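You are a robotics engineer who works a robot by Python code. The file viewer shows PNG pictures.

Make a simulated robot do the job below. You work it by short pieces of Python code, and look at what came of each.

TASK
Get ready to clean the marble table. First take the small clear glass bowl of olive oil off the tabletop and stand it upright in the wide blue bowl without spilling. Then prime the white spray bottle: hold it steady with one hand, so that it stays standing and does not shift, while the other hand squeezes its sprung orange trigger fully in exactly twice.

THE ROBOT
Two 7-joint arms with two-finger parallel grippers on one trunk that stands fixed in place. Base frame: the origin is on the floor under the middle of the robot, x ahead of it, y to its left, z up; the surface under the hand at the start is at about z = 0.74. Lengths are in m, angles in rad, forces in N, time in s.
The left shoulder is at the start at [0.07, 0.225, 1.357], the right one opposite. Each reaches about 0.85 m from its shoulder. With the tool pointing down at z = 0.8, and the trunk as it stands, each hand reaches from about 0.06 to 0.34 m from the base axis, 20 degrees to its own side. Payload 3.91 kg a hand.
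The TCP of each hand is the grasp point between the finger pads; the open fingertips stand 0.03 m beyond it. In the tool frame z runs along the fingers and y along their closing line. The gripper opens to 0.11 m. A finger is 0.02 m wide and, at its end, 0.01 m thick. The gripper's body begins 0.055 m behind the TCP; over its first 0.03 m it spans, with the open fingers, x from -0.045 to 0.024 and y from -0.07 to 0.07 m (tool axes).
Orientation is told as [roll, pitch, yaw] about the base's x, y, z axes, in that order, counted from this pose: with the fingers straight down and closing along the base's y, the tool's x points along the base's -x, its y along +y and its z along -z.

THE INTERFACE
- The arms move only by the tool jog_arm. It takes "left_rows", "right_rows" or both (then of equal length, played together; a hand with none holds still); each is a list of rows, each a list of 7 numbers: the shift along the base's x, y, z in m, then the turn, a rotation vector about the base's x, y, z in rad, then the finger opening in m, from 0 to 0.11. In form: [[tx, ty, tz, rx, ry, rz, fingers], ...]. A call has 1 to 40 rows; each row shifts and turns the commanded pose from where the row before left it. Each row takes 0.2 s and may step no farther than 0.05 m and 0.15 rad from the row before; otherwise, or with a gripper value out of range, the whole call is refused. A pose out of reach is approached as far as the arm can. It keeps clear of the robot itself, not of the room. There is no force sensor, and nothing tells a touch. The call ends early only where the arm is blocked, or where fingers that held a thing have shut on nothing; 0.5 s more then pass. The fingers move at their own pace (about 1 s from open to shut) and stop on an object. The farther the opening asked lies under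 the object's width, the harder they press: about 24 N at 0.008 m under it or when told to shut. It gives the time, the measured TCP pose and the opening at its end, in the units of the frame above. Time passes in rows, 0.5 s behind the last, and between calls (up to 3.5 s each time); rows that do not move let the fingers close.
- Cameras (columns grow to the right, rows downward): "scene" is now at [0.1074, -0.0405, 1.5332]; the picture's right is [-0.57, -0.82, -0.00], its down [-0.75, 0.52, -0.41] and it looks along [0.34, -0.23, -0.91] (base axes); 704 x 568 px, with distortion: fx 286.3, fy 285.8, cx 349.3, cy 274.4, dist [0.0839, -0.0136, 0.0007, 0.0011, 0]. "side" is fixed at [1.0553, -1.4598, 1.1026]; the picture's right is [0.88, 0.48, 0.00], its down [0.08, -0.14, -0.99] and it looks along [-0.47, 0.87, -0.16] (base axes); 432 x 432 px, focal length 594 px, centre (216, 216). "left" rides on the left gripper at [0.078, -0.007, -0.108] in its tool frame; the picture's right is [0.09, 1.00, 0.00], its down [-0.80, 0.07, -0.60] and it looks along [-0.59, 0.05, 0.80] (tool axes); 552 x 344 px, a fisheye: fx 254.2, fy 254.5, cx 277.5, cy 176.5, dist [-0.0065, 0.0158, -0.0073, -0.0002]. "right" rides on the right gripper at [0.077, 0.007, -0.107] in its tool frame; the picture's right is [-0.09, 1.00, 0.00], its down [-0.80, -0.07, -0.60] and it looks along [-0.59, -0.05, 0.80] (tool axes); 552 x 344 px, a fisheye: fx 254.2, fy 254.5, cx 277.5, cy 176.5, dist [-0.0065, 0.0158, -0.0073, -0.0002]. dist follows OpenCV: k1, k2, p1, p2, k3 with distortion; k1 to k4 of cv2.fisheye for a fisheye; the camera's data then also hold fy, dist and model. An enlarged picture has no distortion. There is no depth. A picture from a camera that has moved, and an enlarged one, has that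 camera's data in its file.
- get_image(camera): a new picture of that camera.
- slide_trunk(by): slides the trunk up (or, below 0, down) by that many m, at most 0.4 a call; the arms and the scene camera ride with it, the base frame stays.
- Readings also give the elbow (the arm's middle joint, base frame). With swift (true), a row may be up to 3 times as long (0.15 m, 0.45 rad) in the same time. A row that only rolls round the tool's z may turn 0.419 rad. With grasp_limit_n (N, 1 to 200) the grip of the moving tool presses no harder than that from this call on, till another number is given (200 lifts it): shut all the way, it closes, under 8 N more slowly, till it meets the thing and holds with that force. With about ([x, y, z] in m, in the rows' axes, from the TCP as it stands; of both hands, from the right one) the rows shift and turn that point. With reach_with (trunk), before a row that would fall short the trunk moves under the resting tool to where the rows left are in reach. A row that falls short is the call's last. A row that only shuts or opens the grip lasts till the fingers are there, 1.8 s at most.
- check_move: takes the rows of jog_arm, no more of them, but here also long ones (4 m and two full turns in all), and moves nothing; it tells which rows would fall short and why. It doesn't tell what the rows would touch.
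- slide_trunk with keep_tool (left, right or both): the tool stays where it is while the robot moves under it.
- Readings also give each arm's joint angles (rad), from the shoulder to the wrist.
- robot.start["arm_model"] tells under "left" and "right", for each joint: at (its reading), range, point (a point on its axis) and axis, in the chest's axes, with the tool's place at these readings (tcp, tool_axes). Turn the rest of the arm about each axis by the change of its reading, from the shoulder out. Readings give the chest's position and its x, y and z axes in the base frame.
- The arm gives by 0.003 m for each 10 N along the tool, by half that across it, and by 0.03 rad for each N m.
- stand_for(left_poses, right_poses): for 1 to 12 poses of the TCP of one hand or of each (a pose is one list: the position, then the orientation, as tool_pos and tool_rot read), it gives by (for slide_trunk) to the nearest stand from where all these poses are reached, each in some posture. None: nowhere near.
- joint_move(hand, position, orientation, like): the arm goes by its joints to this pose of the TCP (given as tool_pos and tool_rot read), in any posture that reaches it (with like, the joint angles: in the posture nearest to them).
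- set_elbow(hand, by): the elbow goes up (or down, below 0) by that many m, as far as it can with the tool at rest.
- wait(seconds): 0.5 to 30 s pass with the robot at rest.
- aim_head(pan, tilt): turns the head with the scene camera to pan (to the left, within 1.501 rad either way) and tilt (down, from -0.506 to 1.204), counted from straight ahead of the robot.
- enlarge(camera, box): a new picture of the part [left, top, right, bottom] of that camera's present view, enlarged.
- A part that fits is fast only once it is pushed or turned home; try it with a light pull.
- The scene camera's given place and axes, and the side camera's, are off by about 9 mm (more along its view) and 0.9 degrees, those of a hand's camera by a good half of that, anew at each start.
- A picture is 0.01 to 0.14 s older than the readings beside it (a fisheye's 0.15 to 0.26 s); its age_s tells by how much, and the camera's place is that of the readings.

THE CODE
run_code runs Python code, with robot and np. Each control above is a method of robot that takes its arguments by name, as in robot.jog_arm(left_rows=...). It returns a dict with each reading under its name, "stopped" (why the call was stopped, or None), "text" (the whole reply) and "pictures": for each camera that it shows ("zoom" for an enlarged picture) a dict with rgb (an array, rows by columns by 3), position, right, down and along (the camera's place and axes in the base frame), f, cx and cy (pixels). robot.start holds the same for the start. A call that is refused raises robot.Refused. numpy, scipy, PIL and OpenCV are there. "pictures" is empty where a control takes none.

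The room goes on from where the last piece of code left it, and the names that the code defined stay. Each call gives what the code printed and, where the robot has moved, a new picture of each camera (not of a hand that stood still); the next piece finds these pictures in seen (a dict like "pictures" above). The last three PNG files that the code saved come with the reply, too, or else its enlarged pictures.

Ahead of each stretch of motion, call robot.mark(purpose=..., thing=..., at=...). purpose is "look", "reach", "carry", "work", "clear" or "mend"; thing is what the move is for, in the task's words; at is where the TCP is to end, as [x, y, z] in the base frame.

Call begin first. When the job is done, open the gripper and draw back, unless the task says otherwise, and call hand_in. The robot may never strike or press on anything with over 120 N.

Request:
begin()

```text
The code runs in /workdir/runs/start0.
clock: 0.0
left_tool_pos: [0.3701, -0.0619, 0.9947]
left_tool_rot: [0.003, 0.002, 0.001]
left_opening: 0.1098
left_joint angles: [0.131, -0.119, -0.761, 1.792, 0.014, -1.967, 0.754]
left_elbow: [0.1231, 0.1754, 1.065]
right_tool_pos: [0.313, -0.3868, 1.0382]
right_tool_rot: [0.002, 0.002, -0.001]
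right_opening: 0.1101
right_joint angles: [0.438, 1.688, -0.703, 2.217, -1.297, -0.073, 2.143]
right_elbow: [0.0743, -0.5255, 1.3843]
trunk travel left (down, up): [-0.852, 0.088]
chest position: [0.0038, -0.0025, 1.3562]
chest axes: [[1.0, -0.0004, -0.0025], [0.0004, 1.0, 0.0023], [0.0025, -0.0023, 1.0]]
head pan, tilt: [-0.604, 1.145]
at 0 s; pictures: scene, right, left, side
```

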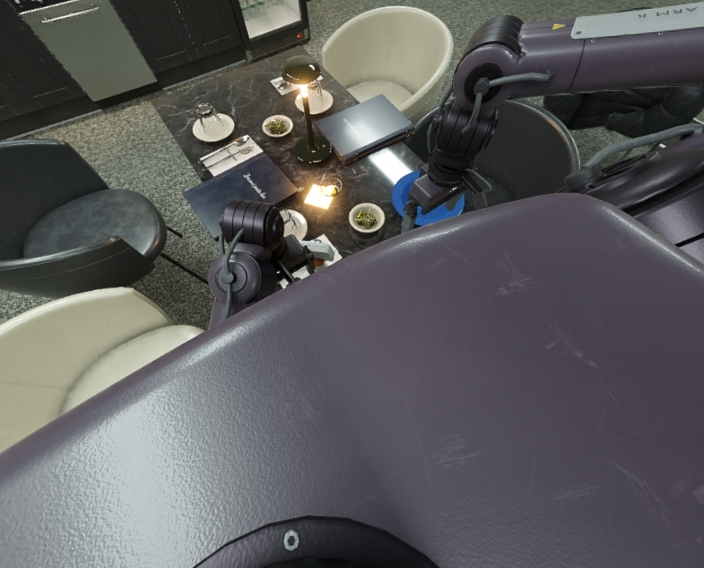

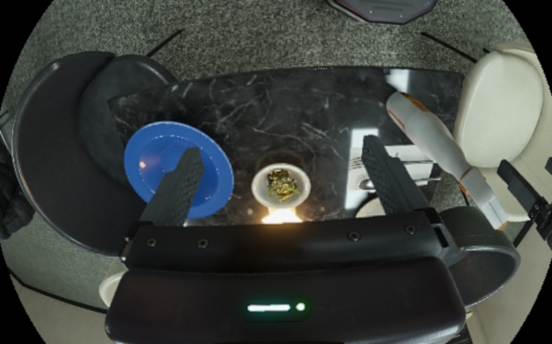

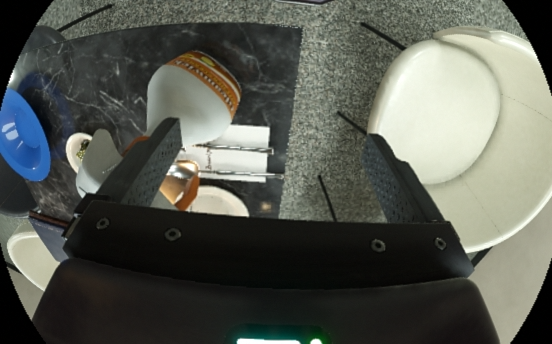

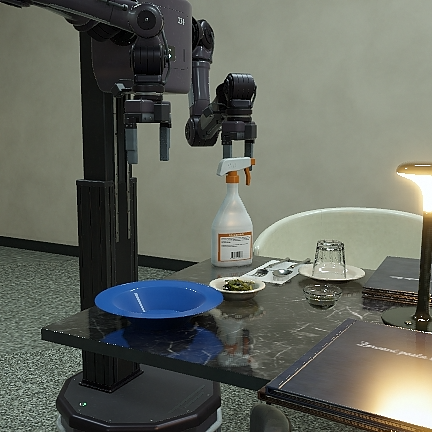

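```python
import json
from PIL import Image
s=robot.start
print([k for k in s])
for k,p in s['pictures'].items():
    print(k,{a:(b if a!='rgb' else b.shape) for a,b in p.items()})
print(s['arm_model'])
Z={}
def zoom(cam,box,name):
    r=robot.enlarge(camera=cam,box=box)
    p=r['pictures']['zoom']; Z[name]=p
    Image.fromarray(p['rgb']).save(name+'.png')
    print(name,{a:(b if a!='rgb' else b.shape) for a,b in p.items()})
    return p
zoom('side',[180,140,320,280],'side_bottle')
zoom('side',[270,230,370,330],'side_bowl')
zoom('scene',[260,140,420,300],'scene_mid')
```

```text
['stopped', 'text', 'clock', 'left_tool_pos', 'left_tool_rot', 'left_opening', 'left_joint angles', 'left_elbow', 'right_tool_pos', 'right_tool_rot', 'right_opening', 'right_joint angles', 'right_elbow', 'trunk travel left (down, up)', 'chest position', 'chest axes', 'head pan, tilt', 'pictures', 'arm_model']
scene {'position': array([ 0.1074, -0.0405,  1.5332]), 'right': array([-5.688e-01, -8.225e-01, -4.000e-04]), 'down': array([-0.7501,  0.519 , -0.4099]), 'along': array([ 0.3373, -0.2328, -0.9121]), 'f': 286.3, 'cx': 349.3, 'cy': 274.4, 'fy': 285.8, 'dist': array([ 0.0839, -0.0136,  0.0007,  0.0011,  0.    ]), 'model': 'radial', 'age_s': 0.043, 'rgb': (568, 704, 3)}
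right {'position': array([ 0.2354, -0.3806,  1.1456]), 'right': array([9.060e-02, 9.959e-01, 7.000e-04]), 'down': array([ 0.8016, -0.0733,  0.5934]), 'along': array([ 0.591 , -0.0532, -0.8049]), 'f': 254.2, 'cx': 277.5, 'cy': 176.5, 'fy': 254.5, 'dist': array([-0.0065,  0.0158, -0.0073, -0.0002]), 'model': 'fisheye', 'age_s': 0.203, 'rgb': (344, 552, 3)}
left {'position': array([ 0.2924, -0.0702,  1.104 ]), 'right': array([-0.0872,  0.9962,  0.0018]), 'down': array([0.801 , 0.069 , 0.5947]), 'along': array([ 0.5924,  0.0533, -0.8039]), 'f': 254.2, 'cx': 277.5, 'cy': 176.5, 'fy': 254.5, 'dist': array([-0.0065,  0.0158, -0.0073, -0.0002]), 'model': 'fisheye', 'age_s': 0.186, 'rgb': (344, 552, 3)}
side {'position': array([ 1.0553, -1.4598,  1.1026]), 'right': array([0.8781, 0.4785, 0.    ]), 'down': array([ 0.077 , -0.1412, -0.987 ]), 'along': array([-0.4723,  0.8666, -0.1608]), 'f': 593.5, 'cx': 216.0, 'cy': 216.0, 'age_s': 0.022, 'rgb': (432, 432, 3)}
{'left': {'at': [0.13125, -0.11816, -0.76079, 1.79228, 0.01414, -1.96646, 0.75468], 'range': [[-1.15192, 2.96706], [-0.40143, 2.56563], [-2.56563, 2.56563], [0.03491, 2.51327], [-1.46608, 1.46608], [-2.00713, 2.00713], [-3.00197, 3.00197]], 'point': [[0.0666, 0.1581, 0.0], [0.0666, 0.2281, -0.0002], [0.0786, 0.2172, -0.0887], [0.1205, 0.1783, -0.2917], [0.3145, -0.0097, -0.1989], [0.3648, -0.0571, -0.1696], [0.365, -0.0573, -0.2246]], 'axis': [[0.0, -1.0, 0.0023], [0.9911, 0.0003, 0.1334], [-0.1324, 0.1202, 0.9839], [-0.6947, -0.7193, -0.0057], [-0.2845, 0.2675, 0.9206], [-0.6853, -0.7283, -0.0001], [-0.004, 0.0036, 1.0]], 'slides': [False, False, False, False, False, False, False], 'tcp': [0.3655, -0.0578, -0.3596], 'tool_axes': [[-1.0, 0.0004, -0.004], [0.0004, 1.0, -0.0036], [0.004, -0.0036, -1.0]]}, 'right': {'at': [0.43895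, 1.68808, -0.70424, 2.21692, -1.29643, -0.07261, 2.14379], 'range': [[-1.15192, 2.96706], [-0.40143, 2.56563], [-2.56563, 2.56563], [0.03491, 2.51327], [-1.46608, 1.46608], [-2.00713, 2.00713], [-3.00197, 3.00197]], 'point': [[0.0666, -0.1519, 0.0007], [0.0666, -0.2219, 0.0009], [0.0621, -0.3113, 0.0106], [0.0709, -0.5213, 0.0282], [0.3096, -0.3851, -0.0499], [0.3069, -0.3808, -0.1247], [0.3071, -0.381, -0.1797]], 'axis': [[0.0, -1.0, 0.0023], [-0.9041, -0.001, -0.4272], [-0.05, -0.9929, 0.1081], [0.262, 0.0914, 0.9607], [0.5404, -0.8387, -0.0676], [0.8407, 0.5415, 0.0013], [0.0038, -0.0035, -1.0]], 'slides': [False, False, False, False, False, False, False], 'tcp': [0.3077, -0.3815, -0.3147], 'tool_axes': [[-1.0, 0.0007, -0.0038], [0.0007, 1.0, -0.0035], [0.0038, -0.0035, -1.0]]}}
side_bottle {'position': array([ 1.0553, -1.4598,  1.1026]), 'right': array([0.8781, 0.4785, 0.    ]), 'down': array([ 0.077 , -0.1412, -0.987 ]), 'along': array([-0.4723,  0.8666, -0.1608]), 'f': 1831.2, 'cx': 111.1, 'cy': 234.5, 'age_s': 0.022, 'rgb': (432, 432, 3)}
side_bowl {'position': array([ 1.0553, -1.4598,  1.1026]), 'right': array([0.8781, 0.4785, 0.    ]), 'down': array([ 0.077 , -0.1412, -0.987 ]), 'along': array([-0.4723,  0.8666, -0.1608]), 'f': 2563.7, 'cx': -233.3, 'cy': -60.5, 'age_s': 0.022, 'rgb': (432, 432, 3)}
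scene_mid {'position': array([ 0.1074, -0.0405,  1.5332]), 'right': array([-5.688e-01, -8.225e-01, -4.000e-04]), 'down': array([-0.7501,  0.519 , -0.4099]), 'along': array([ 0.3373, -0.2328, -0.9121]), 'f': 1031.2, 'cx': 385.1, 'cy': 477.1, 'age_s': 0.043, 'rgb': (570, 704, 3)}
at 0 s; pictures: side_bottle.png, side_bowl.png, scene_mid.png
```

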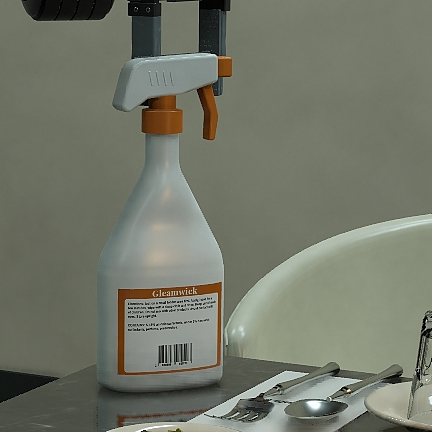

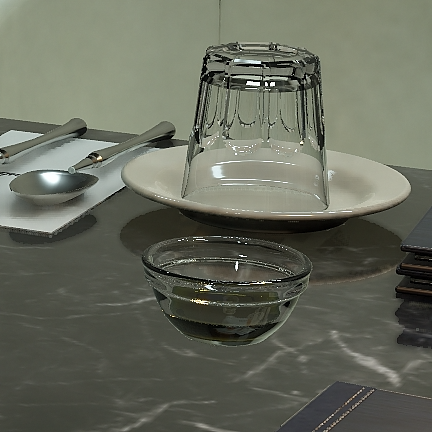

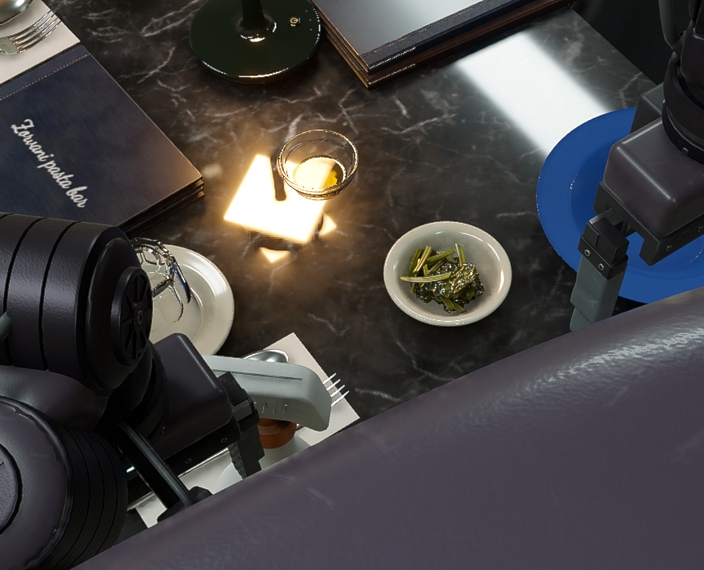

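```python
import cv2
def ray(p,u,v):
    fx=p['f']; fy=p.get('fy',fx)
    K=np.array([[fx,0,p['cx']],[0,fy,p['cy']],[0,0,1.]])
    pt=np.array([[[u,v]]],float)
    m=p.get('model')
    if m=='fisheye': x,y=cv2.fisheye.undistortPoints(pt,K,np.array(p['dist'],float)[:4])[0,0]
    elif m=='radial': x,y=cv2.undistortPoints(pt,K,np.array(p['dist'],float))[0,0]
    else: x,y=(u-p['cx'])/fx,(v-p['cy'])/fy
    d=x*np.array(p['right'])+y*np.array(p['down'])+np.array(p['along'])
    return np.array(p['position']),d/np.linalg.norm(d)
def onz(p,u,v,z):
    o,d=ray(p,u,v); return o+d*(z-o[2])/d[2]
def proj(p,P):
    P=np.atleast_2d(np.array(P,float))-np.array(p['position'])
    R=np.array([p['right'],p['down'],p['along']]); C=P@R.T
    fx=p['f']; fy=p.get('fy',fx)
    K=np.array([[fx,0,p['cx']],[0,fy,p['cy']],[0,0,1.]]); m=p.get('model')
    if m=='fisheye':
        r=np.hypot(C[:,0],C[:,1]); th=np.arctan2(r,C[:,2]); k=p['dist']
        td=th*(1+k[0]*th**2+k[1]*th**4+k[2]*th**6+k[3]*th**8)
        return np.c_[fx*td*C[:,0]/r+p['cx'],fy*td*C[:,1]/r+p['cy']]
    if m=='radial': return cv2.projectPoints(C,np.zeros(3),np.zeros(3),K,np.array(p['dist'],float))[0][:,0]
    return np.c_[fx*C[:,0]/C[:,2]+p['cx'],fy*C[:,1]/C[:,2]+p['cy']]
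def tri(*obs):
    A=np.zeros((3,3));b=np.zeros(3);rs=[]
    for p,u,v in obs:
        o,d=ray(p,u,v);M=np.eye(3)-np.outer(d,d);A+=M;b+=M@o;rs.append((M,o))
    X=np.linalg.solve(A,b)
    return X,[float(np.linalg.norm(M@(X-o))) for M,o in rs]
np.set_printoptions(precision=4,suppress=True)
zoom('left',[60,30,280,230],'left0')
zoom('right',[370,80,530,240],'right0')
zoom('side',[205,145,270,210],'side_head')
```

```text
left0 {'position': array([ 0.2924, -0.0702,  1.104 ]), 'right': array([-0.0872,  0.9962,  0.0018]), 'down': array([0.801 , 0.069 , 0.5947]), 'along': array([ 0.5924,  0.0533, -0.8039]), 'f': 397.0, 'cx': 547.4, 'cy': 402.7, 'age_s': 0.186, 'rgb': (552, 552, 3)}
right0 {'position': array([ 0.2354, -0.3806,  1.1456]), 'right': array([0.0906, 0.9959, 0.0007]), 'down': array([ 0.8016, -0.0733,  0.5934]), 'along': array([ 0.591 , -0.0532, -0.8049]), 'f': 428.0, 'cx': -163.4, 'cy': 327.0, 'age_s': 0.203, 'rgb': (552, 552, 3)}
side_head {'position': array([ 1.0553, -1.4598,  1.1026]), 'right': array([0.8781, 0.4785, 0.    ]), 'down': array([ 0.077 , -0.1412, -0.987 ]), 'along': array([-0.4723,  0.8666, -0.1608]), 'f': 3944.2, 'cx': 73.1, 'cy': 471.9, 'age_s': 0.022, 'rgb': (432, 432, 3)}
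at 0 s; pictures: left0.png, right0.png, side_head.png
```

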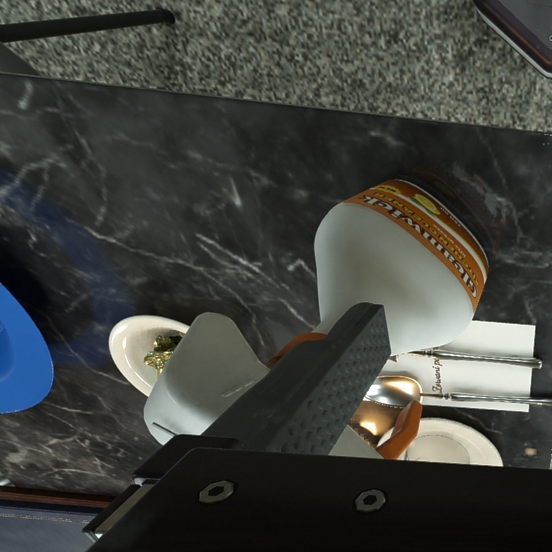

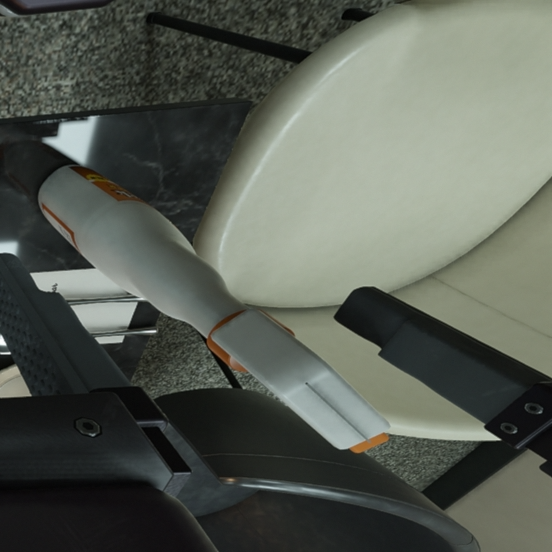

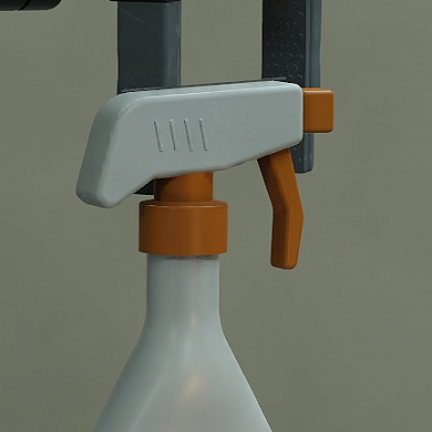

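```python
P0=s['pictures']
print('glass rim centre',tri((Z['side_bowl'],227,261),(Z['scene_mid'],317.5,161)))
for z in (0.74,0.77,0.775):
    print(z,onz(Z['side_bowl'],227,261,z),onz(Z['scene_mid'],317.5,161,z))
print('herb bowl rim',tri((P0['side'],237,284),(Z['scene_mid'],447,273),(P0['right'],281,185)))
print('cap',tri((Z['side_head'],183,228),(Z['scene_mid'],272,430)))
print('nozzle',tri((Z['side_head'],322,92),(Z['right0'],371,444)))
print('tail',tri((Z['side_head'],88,193),(Z['right0'],230,325),(Z['left0'],215,315)))
print('bottle base',onz(Z['side_bottle'],160,385,0.74))
zoom('side',[85,230,235,380],'side_blue')
zoom('scene',[290,225,360,295],'scene_head')
zoom('right',[110,100,330,240],'right_blue')
```

```text
glass rim centre (array([ 0.6972, -0.3684,  0.7691]), [0.002165800854859587, 0.0021658008548595944])
0.74 [ 0.6667 -0.2687  0.74  ] [ 0.7171 -0.3814  0.74  ]
0.77 [ 0.6988 -0.3672  0.77  ] [ 0.6941 -0.3685  0.77  ]
0.775 [ 0.7042 -0.3837  0.775 ] [ 0.6902 -0.3663  0.775 ]
herb bowl rim (array([ 0.5274, -0.3986,  0.768 ]), [0.0010311640854016864, 0.0044883885090566365, 0.004965977077590181])
cap (array([ 0.3877, -0.1482,  0.9555]), [0.00035809125015573944, 0.00035809125015583913])
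nozzle (array([ 0.4347, -0.1279,  1.0067]), [0.00029968609218045166, 0.00029968609218023303])
tail (array([ 0.3721, -0.1927,  0.9689]), [0.0026431453904389563, 0.008436369925884193, 0.008995053102967901])
bottle base [ 0.392  -0.1591  0.74  ]
side_blue {'position': array([ 1.0553, -1.4598,  1.1026]), 'right': array([0.8781, 0.4785, 0.    ]), 'down': array([ 0.077 , -0.1412, -0.987 ]), 'along': array([-0.4723,  0.8666, -0.1608]), 'f': 1709.2, 'cx': 377.3, 'cy': -40.3, 'age_s': 0.022, 'rgb': (432, 432, 3)}
scene_head {'position': array([ 0.1074, -0.0405,  1.5332]), 'right': array([-0.5688, -0.8225, -0.0004]), 'down': array([-0.7501,  0.519 , -0.4099]), 'along': array([ 0.3373, -0.2328, -0.9121]), 'f': 2330.5, 'cx': 548.7, 'cy': 401.8, 'age_s': 0.043, 'rgb': (570, 704, 3)}
right_blue {'position': array([ 0.2354, -0.3806,  1.1456]), 'right': array([0.0906, 0.9959, 0.0007]), 'down': array([ 0.8016, -0.0733,  0.5934]), 'along': array([ 0.591 , -0.0532, -0.8049]), 'f': 540.6, 'cx': 434.8, 'cy': 293.6, 'age_s': 0.203, 'rgb': (552, 552, 3)}
at 0 s; pictures: side_blue.png, scene_head.png, right_blue.png
```

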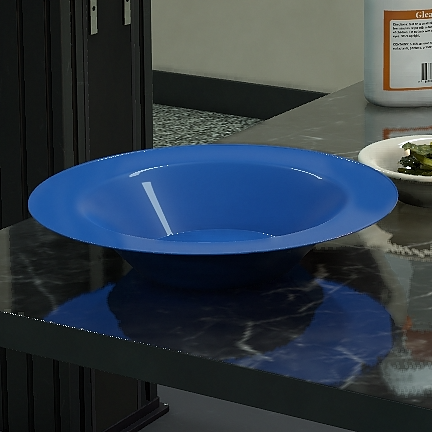

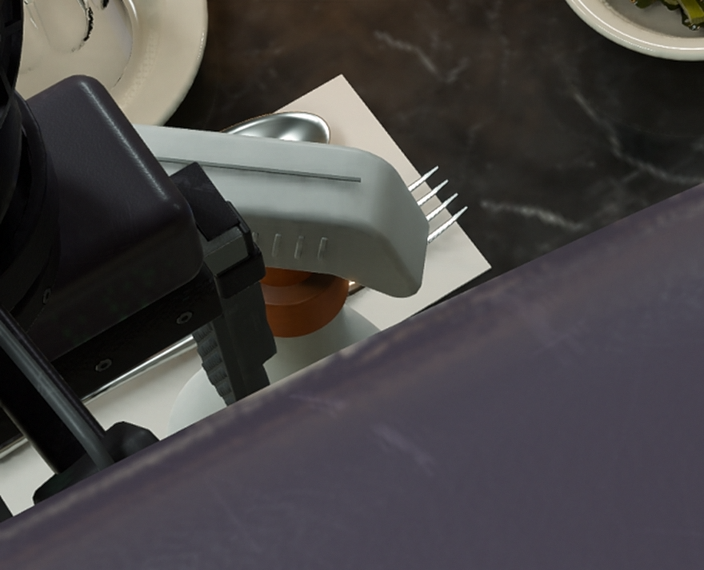

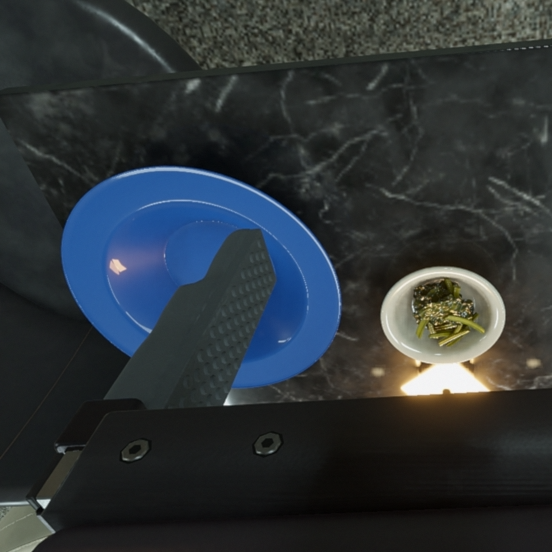

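```python
from scipy.optimize import least_squares
def fitcirc(obs,x0):
    def res(x):
        r=[]
        for p,pts in obs:
            for u,v in pts:
                th=np.linspace(0,2*np.pi,720)
                C=np.c_[x[0]+x[3]*np.cos(th),x[1]+x[3]*np.sin(th),np.full(720,x[2])]
                o,d=ray(p,u,v)
                W=C-o; D=W-np.outer(W@d,d); n=np.linalg.norm(D,axis=1)
                q=o+d*(x[2]-o[2])/d[2]
                sg=np.sign(np.hypot(q[0]-x[0],q[1]-x[1])-x[3])
                r.append(n.min()*sg)
        return r
    o=least_squares(res,x0,diff_step=1e-4); return o.x,np.abs(o.fun).max()
def circ_onz(p,pts,z):
    Q=np.array([onz(p,u,v,z)[:2] for u,v in pts])
    o=least_squares(lambda x:np.hypot(Q[:,0]-x[0],Q[:,1]-x[1])-x[2],[*Q.mean(0),0.05]); return o.x,np.abs(o.fun).max()
bl_side=[(28,204),(398,193),(215,144),(213,254),(100,159),(330,157),(100,245),(330,239)]
bl_right=[(62,250),(160,167),(341,305),(260,387),(100,335),(290,213),(95,187)]
bl_scene=[(537,195),(560,140),(620,109),(550,245),(640,301)]
print(fitcirc([(Z['side_blue'],bl_side),(Z['right_blue'],bl_right),(Z['scene_mid'],bl_scene)],[0.48,-0.58,0.78,0.11]))
for z in (0.775,0.785,0.795):
  for n,pts in (('side_blue',bl_side),('right_blue',bl_right),('scene_mid',bl_scene)): print(z,n,circ_onz(Z[n],pts,z))
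gl_side=[(142,259),(312,265),(227,236),(227,289),(170,242),(285,246)]
gl_scene=[(277,163),(358,161),(316,128),(320,195),(289,139),(347,184)]
print(fitcirc([(Z['side_bowl'],gl_side),(Z['scene_mid'],gl_scene)],[0.697,-0.368,0.77,0.04]))
for z in (0.77,0.78):
    print(circ_onz(Z['side_bowl'],gl_side,z),circ_onz(Z['scene_mid'],gl_scene,z))
print('inner bottom',circ_onz(Z['right_blue'],[(164,260),(172,232),(200,221),(225,224),(175,288)],0.745))
print('inner rim',circ_onz(Z['right_blue'],[(105,260),(125,216),(180,200),(250,218),(306,300),(290,340),(150,330)],0.78))
print('lamp base',onz(Z['scene_mid'],255,30,0.75),onz(P0['side'],425,318,0.75))
print('lamp top',tri((P0['scene'],301,68),(P0['side'],432,167)))
print('menu R corner',onz(Z['scene_mid'],368,72,0.765),'menu L',onz(Z['scene_mid'],202,175,0.765))
print('glass',tri((Z['side_bowl'],262,52),(Z['scene_mid'],135,270)))
zoom('scene',[310,165,350,205],'scene_glass')
zoom('scene',[260,40,400,180],'scene_lamp')
zoom('side',[296,270,346,320],'side_glass')
```

```text
(array([ 0.4749, -0.5943,  0.7845,  0.1108]), np.float64(0.011072923254312967))
0.775 side_blue (array([ 0.451 , -0.5729,  0.1182]), np.float64(0.004680865743369303))
0.775 right_blue (array([ 0.491 , -0.5997,  0.1149]), np.float64(0.001396106822435808))
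0.775 scene_mid (array([ 0.4727, -0.5982,  0.1128]), np.float64(0.001526445786743394))
0.785 side_blue (array([ 0.4694, -0.6   ,  0.1146]), np.float64(0.004537982176097535))
0.785 right_blue (array([ 0.4841, -0.5938,  0.1118]), np.float64(0.0013584352943110112))
0.785 scene_mid (array([ 0.4679, -0.5909,  0.1113]), np.float64(0.0015063132921883243))
0.795 side_blue (array([ 0.4879, -0.627 ,  0.111 ]), np.float64(0.004395098609223547))
0.795 right_blue (array([ 0.4772, -0.5879,  0.1087]), np.float64(0.0013207637661755006))
0.795 scene_mid (array([ 0.4631, -0.5835,  0.1098]), np.float64(0.0014861807975577457))
(array([ 0.6956, -0.368 ,  0.7698,  0.039 ]), np.float64(0.003443826314191522))
(array([ 0.6996, -0.3684,  0.0403]), np.float64(0.0031171624462786734)) (array([ 0.6939, -0.3686,  0.039 ]), np.float64(0.0012447898428946877))
(array([ 0.7103, -0.4012,  0.0391]), np.float64(0.0030234413913473174)) (array([ 0.6863, -0.3643,  0.0385]), np.float64(0.0012284797030682193))
inner bottom (array([ 0.4861, -0.5953,  0.0494]), np.float64(0.001261312998916457))
inner rim (array([ 0.4801, -0.5912,  0.0807]), np.float64(0.001668255956091158))
lamp base [ 0.8906 -0.4181  0.75  ] [ 0.8954 -0.3811  0.75  ]
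lamp top (array([ 0.8951, -0.4189,  1.0204]), [0.004721948444567869, 0.004721948444567538])
menu R corner [ 0.7634 -0.4732  0.765 ] menu L [ 0.7457 -0.2721  0.765 ]
glass (array([ 0.6451, -0.1579,  0.8228]), [0.0014984222196221101, 0.001498422219622281])
scene_glass {'position': array([ 0.1074, -0.0405,  1.5332]), 'right': array([-0.5688, -0.8225, -0.0004]), 'down': array([-0.7501,  0.519 , -0.4099]), 'along': array([ 0.3373, -0.2328, -0.9121]), 'f': 4153.3, 'cx': 630.5, 'cy': 1572.2, 'age_s': 0.043, 'rgb': (570, 704, 3)}
scene_lamp {'position': array([ 0.1074, -0.0405,  1.5332]), 'right': array([-0.5688, -0.8225, -0.0004]), 'down': array([-0.7501,  0.519 , -0.4099]), 'along': array([ 0.3373, -0.2328, -0.9121]), 'f': 1240.3, 'cx': 434.1, 'cy': 973.3, 'age_s': 0.043, 'rgb': (570, 704, 3)}
side_glass {'position': array([ 1.0553, -1.4598,  1.1026]), 'right': array([0.8781, 0.4785, 0.    ]), 'down': array([ 0.077 , -0.1412, -0.987 ]), 'along': array([-0.4723,  0.8666, -0.1608]), 'f': 5127.5, 'cx': -691.2, 'cy': -466.6, 'age_s': 0.022, 'rgb': (432, 432, 3)}
at 0 s; pictures: scene_glass.png, scene_lamp.png, side_glass.png
```

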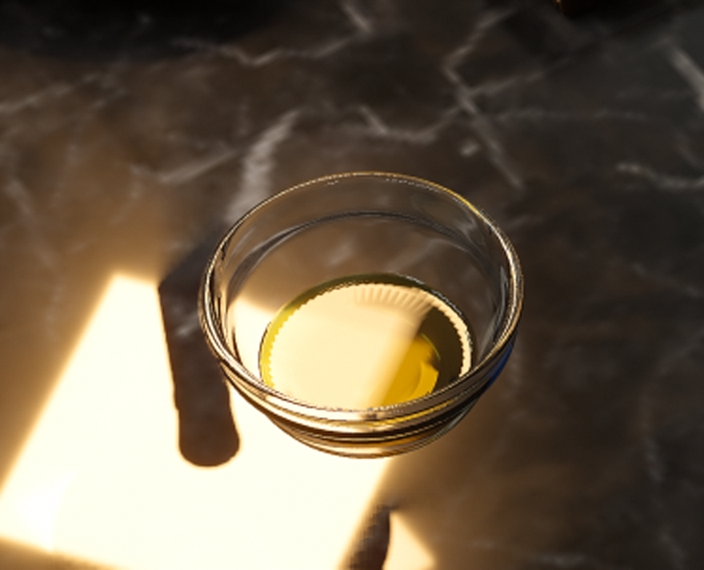

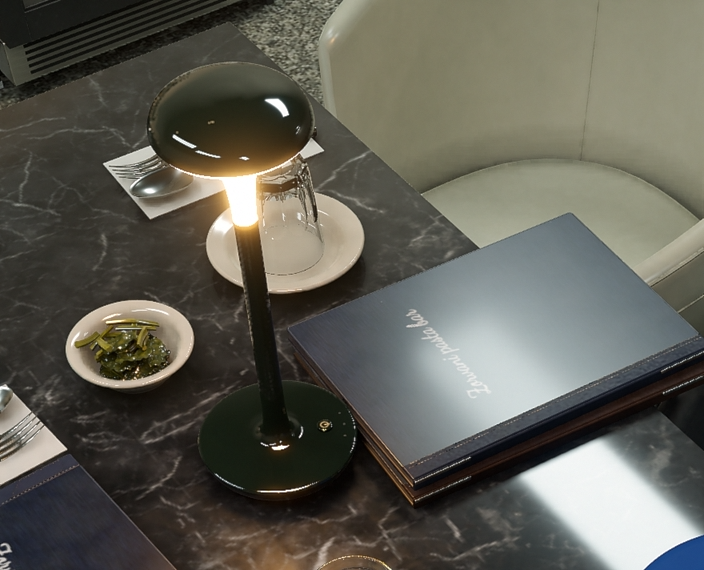

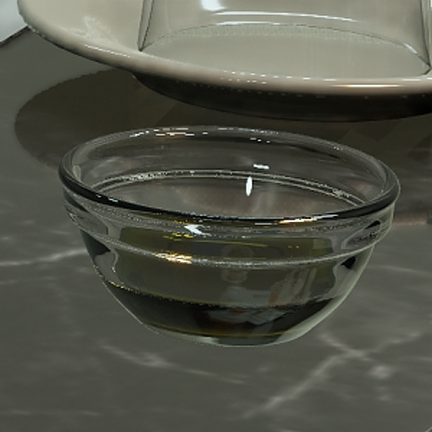

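```python
def zoom(cam,box,name,up=1):
    r=robot.enlarge(camera=cam,box=box)
    p=dict(r['pictures']['zoom'])
    if up!=1:
        p['rgb']=cv2.resize(p['rgb'],None,fx=up,fy=up,interpolation=cv2.INTER_CUBIC)
        p['f']*=up; p['cx']*=up; p['cy']*=up
    p['cam']=cam
    Z[name]=p
    Image.fromarray(p['rgb']).save(name+'.png')
    return p
zoom('side',[112,105,184,177],'side_rf',2)
zoom('side',[205,115,277,187],'side_lf',2)
zoom('side',[70,0,290,220],'side_arms',2)
for side,n in (('right','side_rf'),('left','side_lf')):
    t=np.array(s[side+'_tool_pos'])
    for sy in (-1,1):
        print(side,sy,proj(Z[n],[t+[dx,sy*dy,-0.03] for dx in (-.01,.01) for dy in (.055,.065)]).round(0).tolist())
```

```text
right -1 [[262.0, 715.0], [228.0, 719.0], [355.0, 719.0], [321.0, 723.0]]
right 1 [[610.0, 677.0], [639.0, 674.0], [699.0, 680.0], [727.0, 677.0]]
left -1 [[283.0, 709.0], [261.0, 712.0], [367.0, 713.0], [346.0, 717.0]]
left 1 [[507.0, 670.0], [526.0, 666.0], [587.0, 673.0], [606.0, 670.0]]
at 0 s; pictures: side_rf.png, side_lf.png, side_arms.png
```

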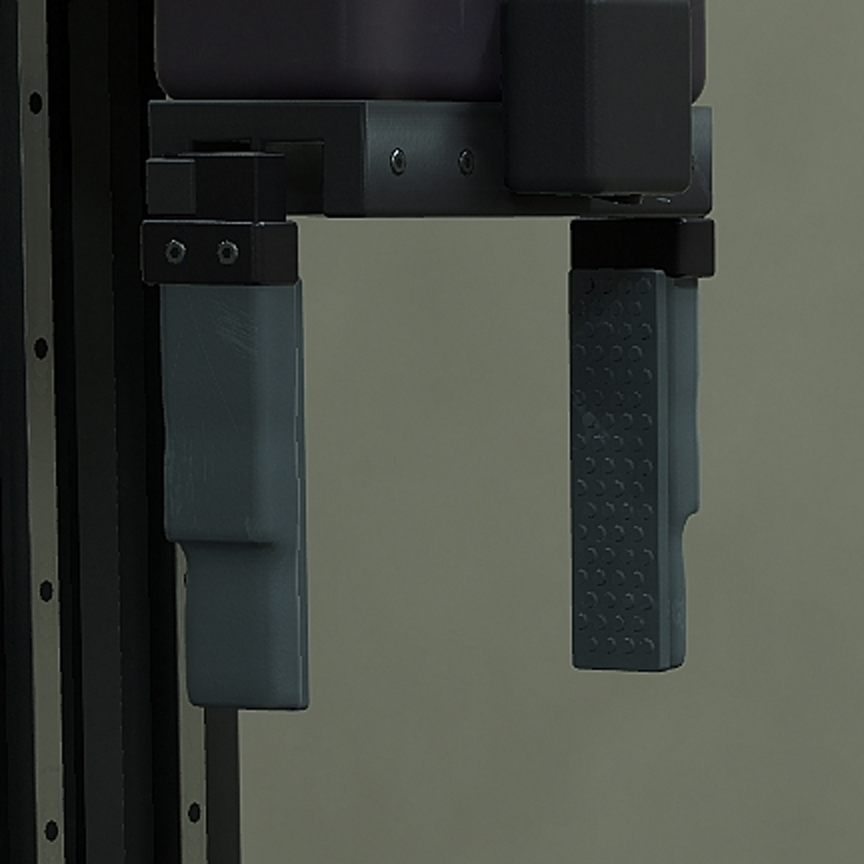

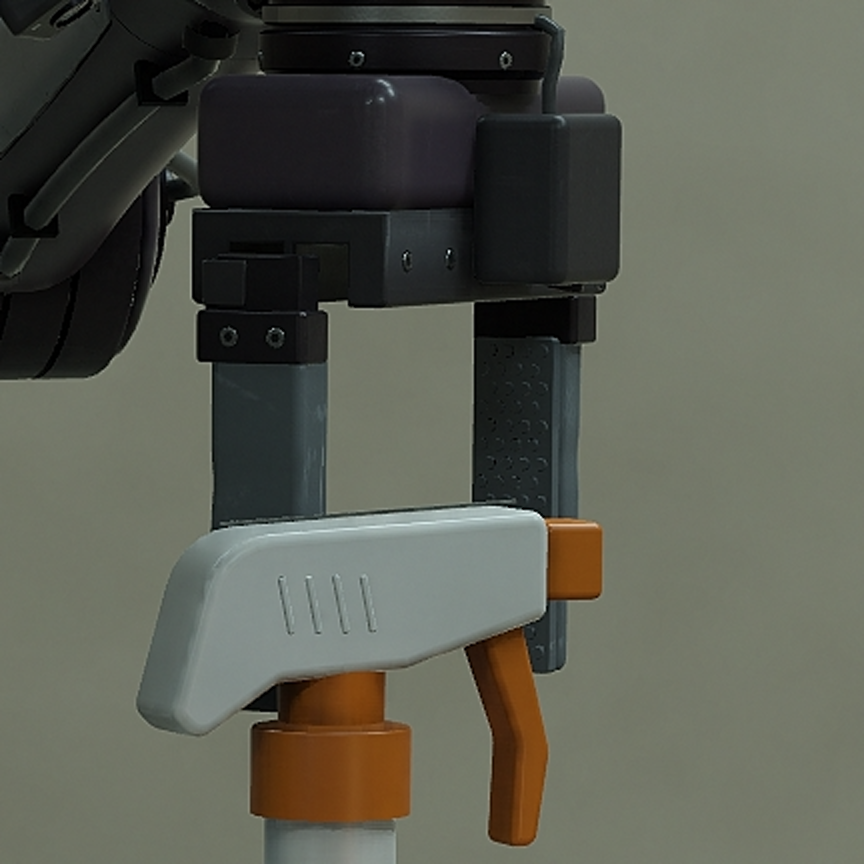

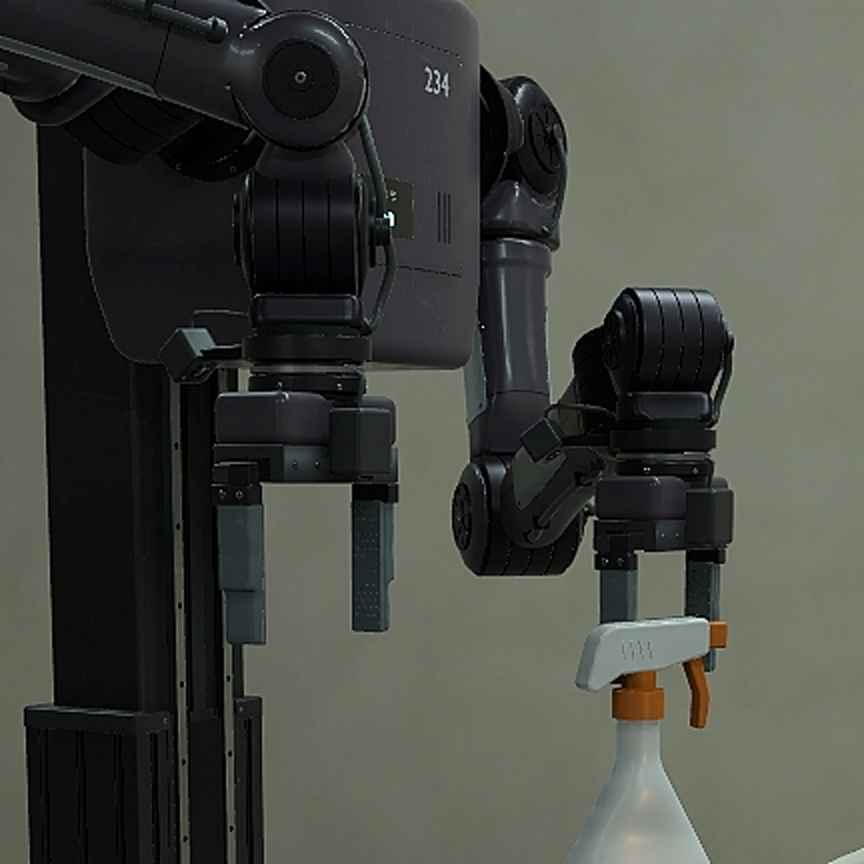

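```python
from scipy.spatial.transform import Rotation as Rot
R0=np.diag([-1.,1,-1])
def Rtool(rpy): return Rot.from_euler('xyz',rpy).as_matrix()@R0
def rpy_of(R): return Rot.from_matrix(R@R0.T).as_euler('xyz')
def tippts(rd,side):
    t=np.array(rd[side+'_tool_pos']);R=Rtool(rd[side+'_tool_rot']);w=rd[side+'_opening']/2
    return {(sx,sy):t+R@np.array([sx*.01,sy*w,.03]) for sx in (-1,1) for sy in (-1,1)}
ims=[]
for side,boxes in (('right',[[165,130,225,190],[345,120,405,180]]),('left',[[140,100,200,160],[350,120,410,180]])):
    row=[]
    for i,b in enumerate(boxes):
        p=zoom(side,b,f'{side}_tip{i}')
        print(side,i,{k:proj(p,v)[0].round(0).tolist() for k,v in tippts(s,side).items()})
        row.append(np.clip(p['rgb']*1.8,0,255).astype(np.uint8))
    ims.append(np.hstack(row))
p=zoom('scene',[385,195,435,245],'scene_rf')
print({k:proj(p,v)[0].round(0).tolist() for k,v in tippts(s,'right').items()})
Image.fromarray(ims[0]).save('rt.png');Image.fromarray(ims[1]).save('lt.png')
```

```text
right 0 {(-1, -1): [325.0, 334.0], (-1, 1): [1704.0, 230.0], (1, -1): [251.0, 115.0], (1, 1): [1738.0, -6.0]}
right 1 {(-1, -1): [-1141.0, 419.0], (-1, 1): [157.0, 321.0], (1, -1): [-1210.0, 212.0], (1, 1): [189.0, 98.0]}
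left 0 {(-1, -1): [515.0, 470.0], (-1, 1): [1708.0, 558.0], (1, -1): [488.0, 264.0], (1, 1): [1774.0, 366.0]}
left 1 {(-1, -1): [-1186.0, 311.0], (-1, 1): [70.0, 403.0], (1, -1): [-1215.0, 94.0], (1, 1): [138.0, 202.0]}
{(-1, -1): [719.0, 118.0], (-1, 1): [283.0, 387.0], (1, -1): [788.0, 187.0], (1, 1): [351.0, 462.0]}
at 0 s; pictures: scene_rf.png, rt.png, lt.png
```

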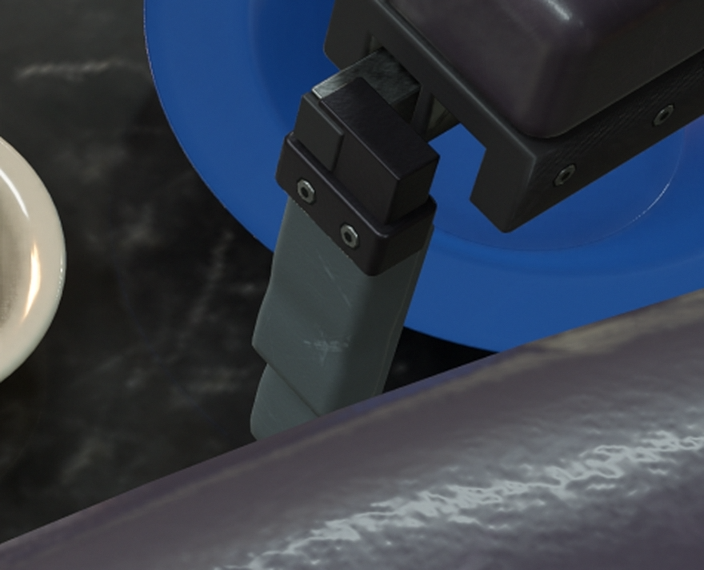

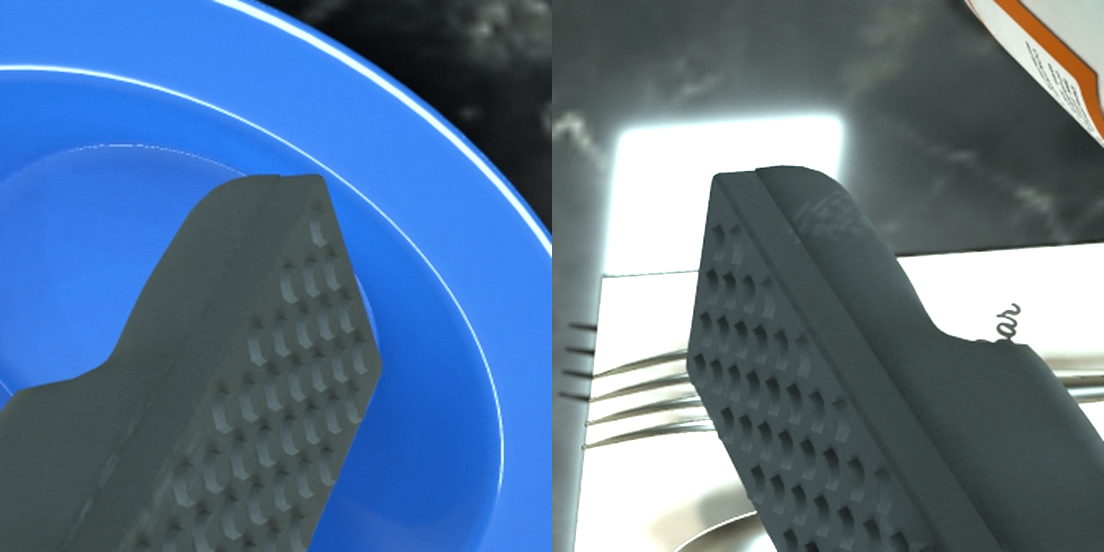

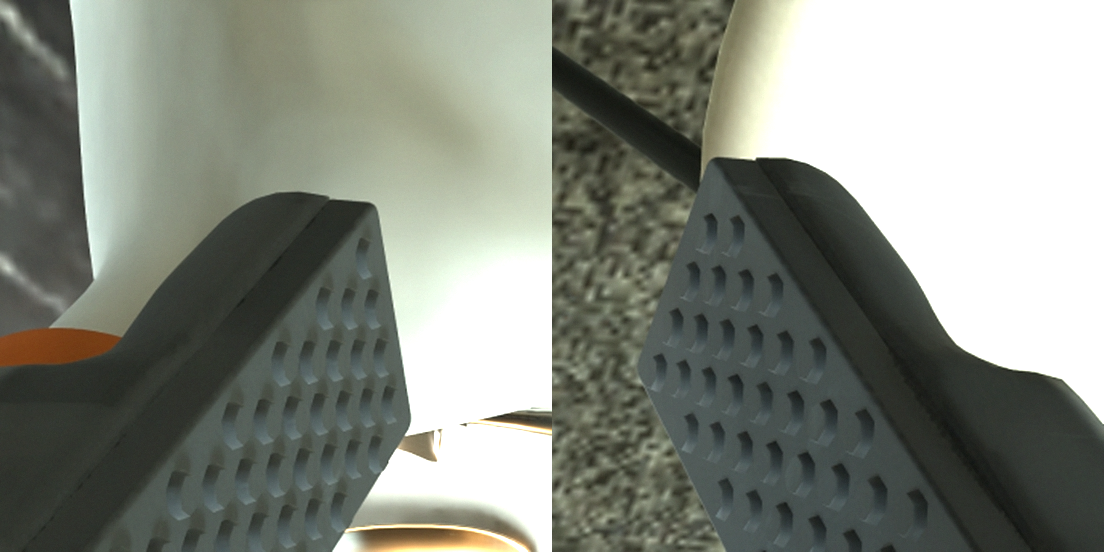

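```python
a=zoom('right',[330,130,450,230],'right_nap'); b=zoom('left',[200,100,310,210],'left_nap')
c=zoom('right',[235,145,325,235],'right_herb'); d=zoom('left',[0,75,130,205],'left_herb')
zoom('side',[200,220,320,340],'side_nap',2.5)
Image.fromarray(np.hstack([a['rgb'],b['rgb']])).save('m1.png');Image.fromarray(np.hstack([c['rgb'],d['rgb']])).save('m2.png')
```

```text
at 0 s; pictures: side_nap.png, m1.png, m2.png
```

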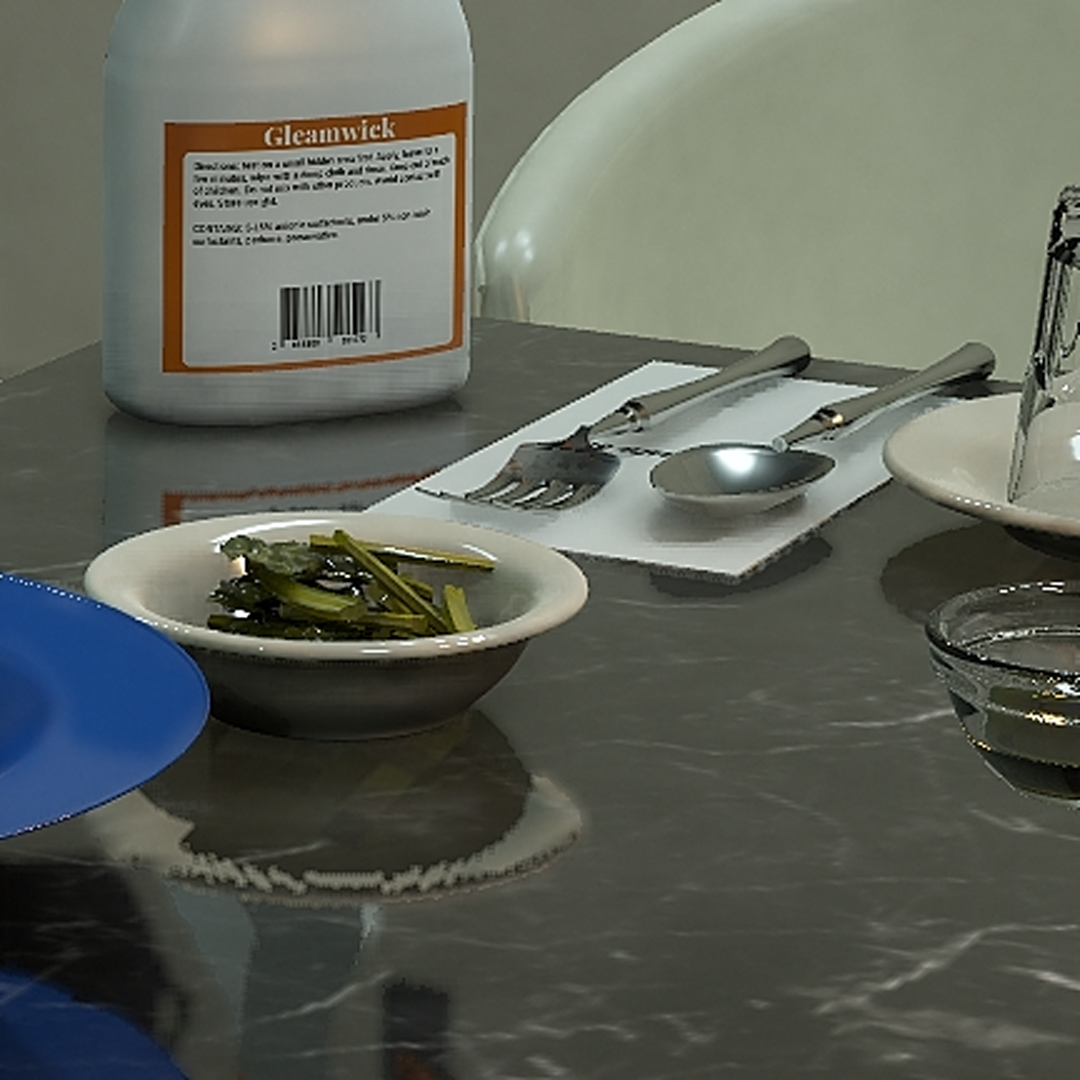

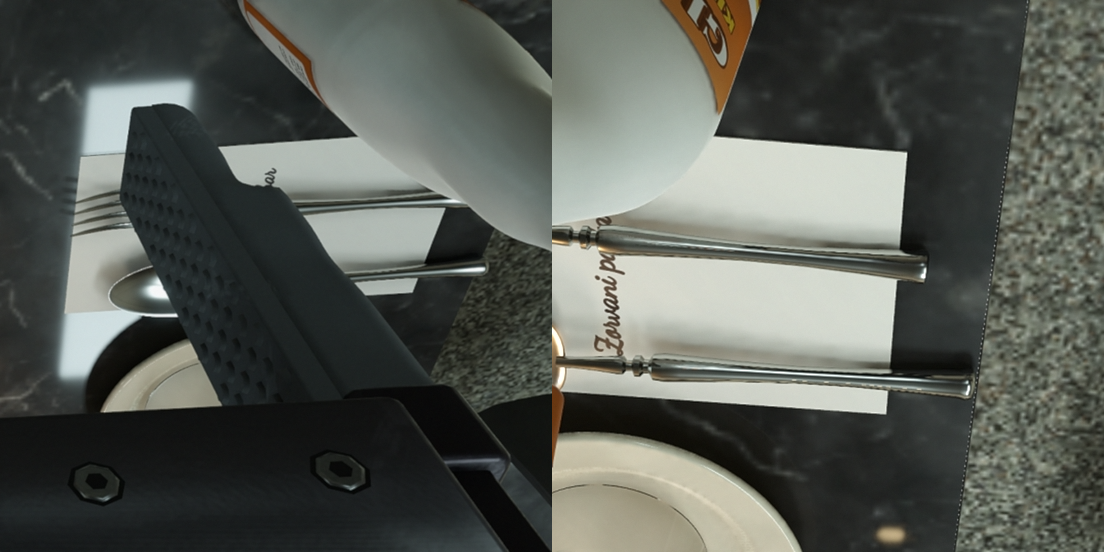

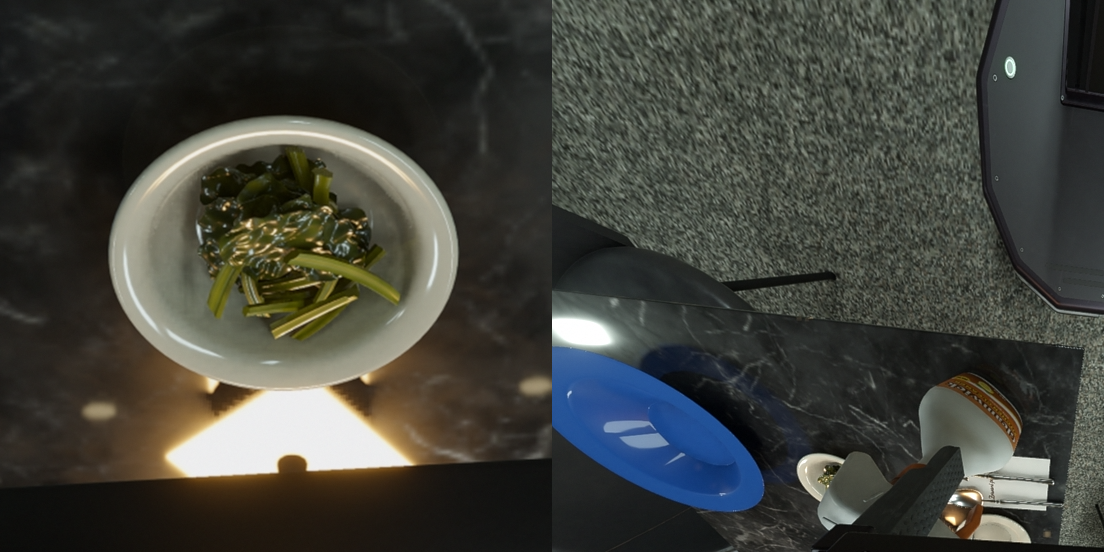

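```python
for n,p in Z.items():
    if 'cam' not in p: p['cam']=[c for c in ('side','scene','left','right') if n.startswith(c)][0]
for c in P0: Z['0'+c]=dict(P0[c],cam=c)
CAMS=['side','scene','left','right']
COR={c:np.zeros(6) for c in CAMS}
def cor(p,x=None):
    if x is None: x=COR[p['cam']]
    R=np.array([p['right'],p['down'],p['along']]).T
    U,_,Vt=np.linalg.svd(R);R=U@Vt
    R2=R@Rot.from_rotvec(x[3:]).as_matrix()
    q=dict(p);q['position']=np.array(p['position'])+R@x[:3];q['right'],q['down'],q['along']=R2.T
    return q
def C(n): return cor(Z[n])
tr=tippts(s,'right');tl=tippts(s,'left')
known=[('right_tip0',324,174,tr[1,-1]),('right_tip0',384,368,tr[-1,-1]),('right_tip1',160,174,tr[1,1]),('right_tip1',134,370,tr[-1,1]),
('left_tip0',376,203,tl[1,-1]),('left_tip0',412,425,tl[-1,-1]),('left_tip1',159,156,tl[1,1]),('left_tip1',84,372,tl[-1,1]),
('side_rf',573,667,tr[1,1]),('side_rf',667,670,tr[-1,1]),('side_rf',309,708,tr[-1,-1]),('side_lf',551,673,tl[-1,1]),
('scene_rf',247,428,tr[-1,1]+[0,0.01,0])]
pts={'N1':[('scene_head',490,268),('right_nap',81,155)],
'N2':[('scene_head',342,74),('right_nap',65,313),('side_nap',738,576)],
'N3':[('left_nap',355,152),('side_nap',652,361)],
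'N4':[('left_nap',334,414),('right_nap',414,292)],
'T1':[('left_herb',531,349),('right0',253,99)],
'F1':[('scene_head',467,207),('right_tip1',16,325),('side_nap',415,489)],
'L1':[('side_nap',164,123),('right_nap',312,61)],
'L2':[('side_nap',163,372),('right_nap',243,-2)],
'G1':[('scene_head',361,180),('right0',308,384),('side_lf',222,524)],
}
circs={'blue':([('side_blue',[(28,204),(398,193),(215,144),(213,254)]),('right_blue',bl_right),('scene_mid',bl_scene),('left_herb',[(10,348),(213,488),(170,511),(100,376),(60,475)])],[0.476,-0.594,0.785,0.111]),
'herb':([('right_herb',[(109,255),(458,250),(285,116),(285,389)]),('scene_mid',[(384,273),(512,273),(447,221),(450,326)]),('side_nap',[(84,580),(589,588),(335,515),(335,656)])],[0.527,-0.399,0.768,0.055]),
'glass':([('side_glass',[(59,172),(401,186),(230,129),(230,224)]),('scene_glass',[(198,305),(523,285),(365,171),(355,424)])],[0.696,-0.368,0.77,0.038])}
def angres(q,u,v,X):
    o,d=ray(q,u,v);W=X-o;L=np.linalg.norm(W);e=W/L-d
    a=np.cross(d,[0.3,0.2,1]);a/=np.linalg.norm(a);b=np.cross(d,a)
    return np.array([e@a,e@b]),L
def circres(q,u,v,c):
    o,d=ray(q,u,v)
    def f(t):
        W=np.array([c[0]+c[3]*np.cos(t),c[1]+c[3]*np.sin(t),c[2]+0*t]).T-o
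        return W-np.multiply.outer(W@d,d)
    t=np.linspace(0,2*np.pi,181);i=np.argmin(np.linalg.norm(f(t),axis=1))
    t=t[i]+np.linspace(-.035,.035,71);D=f(t);i=np.argmin(np.linalg.norm(D,axis=1))
    n=np.cross([-np.sin(t[i]),np.cos(t[i]),0],d);n/=np.linalg.norm(n)
    return D[i]@n
def bundle():
    names=list(pts);cn=list(circs)
    x0=np.r_[np.concatenate([COR[c] for c in CAMS]),np.concatenate([tri(*[(C(n),u,v) for n,u,v in pts[k]])[0] for k in names]),np.concatenate([circs[k][1] for k in cn])]
    def res(x):
        r=[];cc={c:x[6*i:6*i+6] for i,c in enumerate(CAMS)};Q={}
        def G(n):
            if n not in Q: Q[n]=cor(Z[n],cc[Z[n]['cam']])
            return Q[n]
        for c in CAMS:
            k=1 if c in('side','scene') else .55
            r+=list(cc[c]/(k*np.array([.006,.006,.009,.01,.01,.01])))
        for n,u,v,X in known:
            e,L=angres(G(n),u,v,X);r+=list(e*L/(0.0006 if L<0.22 else 0.0015 if n.startswith('side') else 0.003))
        X={k:x[24+3*i:27+3*i] for i,k in enumerate(names)}
        for k in names:
            for n,u,v in pts[k]:
                e,L=angres(G(n),u,v,X[k]);r+=list(e*L/0.001)
        for k in('N2','N3','N4'): r.append((X[k][2]-X['N1'][2])/0.0007)
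        b=24+3*len(names)
        for i,k in enumerate(cn):
            for n,ps in circs[k][0]:
                for u,v in ps: r.append(circres(G(n),u,v,x[b+4*i:b+4*i+4])/0.0012)
        return np.array(r)
    o=least_squares(res,x0,loss='soft_l1',x_scale=0.01,max_nfev=25)
    x=o.x
    for i,c in enumerate(CAMS): COR[c]=x[6*i:6*i+6];print(c,COR[c])
    for i,k in enumerate(names): print(k,x[24+3*i:27+3*i])
    b=24+3*len(names)
    for i,k in enumerate(cn): print(k,x[b+4*i:b+4*i+4])
    print(np.round(o.fun[24:],1))
bundle()
```

```text
side [ 0.0006  0.0039  0.0028  0.0019  0.0051 -0.0014]
scene [ 0.0057  0.0057  0.0077  0.0189 -0.0083 -0.0006]
left [ 0.0037  0.0015  0.0135 -0.0021 -0.0006 -0.0024]
right [-0.0013 -0.0024 -0.0111  0.0049 -0.0018 -0.0046]
N1 [ 0.4711 -0.2623  0.7398]
N2 [ 0.5782 -0.2626  0.7397]
N3 [ 0.471  -0.0624  0.7399]
N4 [ 0.5789 -0.0627  0.7398]
T1 [ 0.3169 -0.0316  0.7395]
F1 [ 0.4917 -0.2664  0.7513]
L1 [ 0.3858 -0.2026  0.8259]
L2 [ 0.3859 -0.2027  0.7568]
G1 [ 0.385  -0.1748  1.0067]
blue [ 0.4787 -0.5994  0.7848  0.1141]
herb [ 0.5363 -0.4023  0.7669  0.0572]
glass [ 0.7076 -0.375   0.7723  0.0381]
[  0.2   0.2  -0.3  -1.   -0.4   0.7   0.3  -0.2  -0.3   0.4  -0.7  -0.5
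  -0.1   0.6   0.5  -0.1  -0.4   0.   -0.9   0.4   0.5  -0.1  -0.5  -0.5
  -0.3   0.6   0.3  -0.3  -0.4   0.    0.1  -0.6  -0.3   0.1  -0.2   0.1
  -0.    0.2   0.3   0.1   0.1  -0.6  -0.3   0.6  -0.4   0.3   0.5  -0.1
   0.2   0.7   0.  -13.   -0.1   0.5   0.2  -0.3  -0.    0.4   0.3  -0.4
  -0.    0.5   0.    0.6   0.2  -0.1   0.3  -0.2  -0.1   0.2   0.    0.5
  -0.3   0.6   0.3  -1.    0.    0.   -0.3   0.6  -0.2  -0.3  -0.7  -0.2
   0.3   1.2  -0.7  -0.2   1.   -0.6   0.8   3.9  -0.2  -0.2  -0.1  -0.3
  -0.1   0.3   0.1   0.2  -0.1   0.3   0.4   0.2  -0.3   0.1   0.1   0.
  -0.2   0.1   0.    0.2]
at 0 s; pictures: none, as the robot has not moved
```

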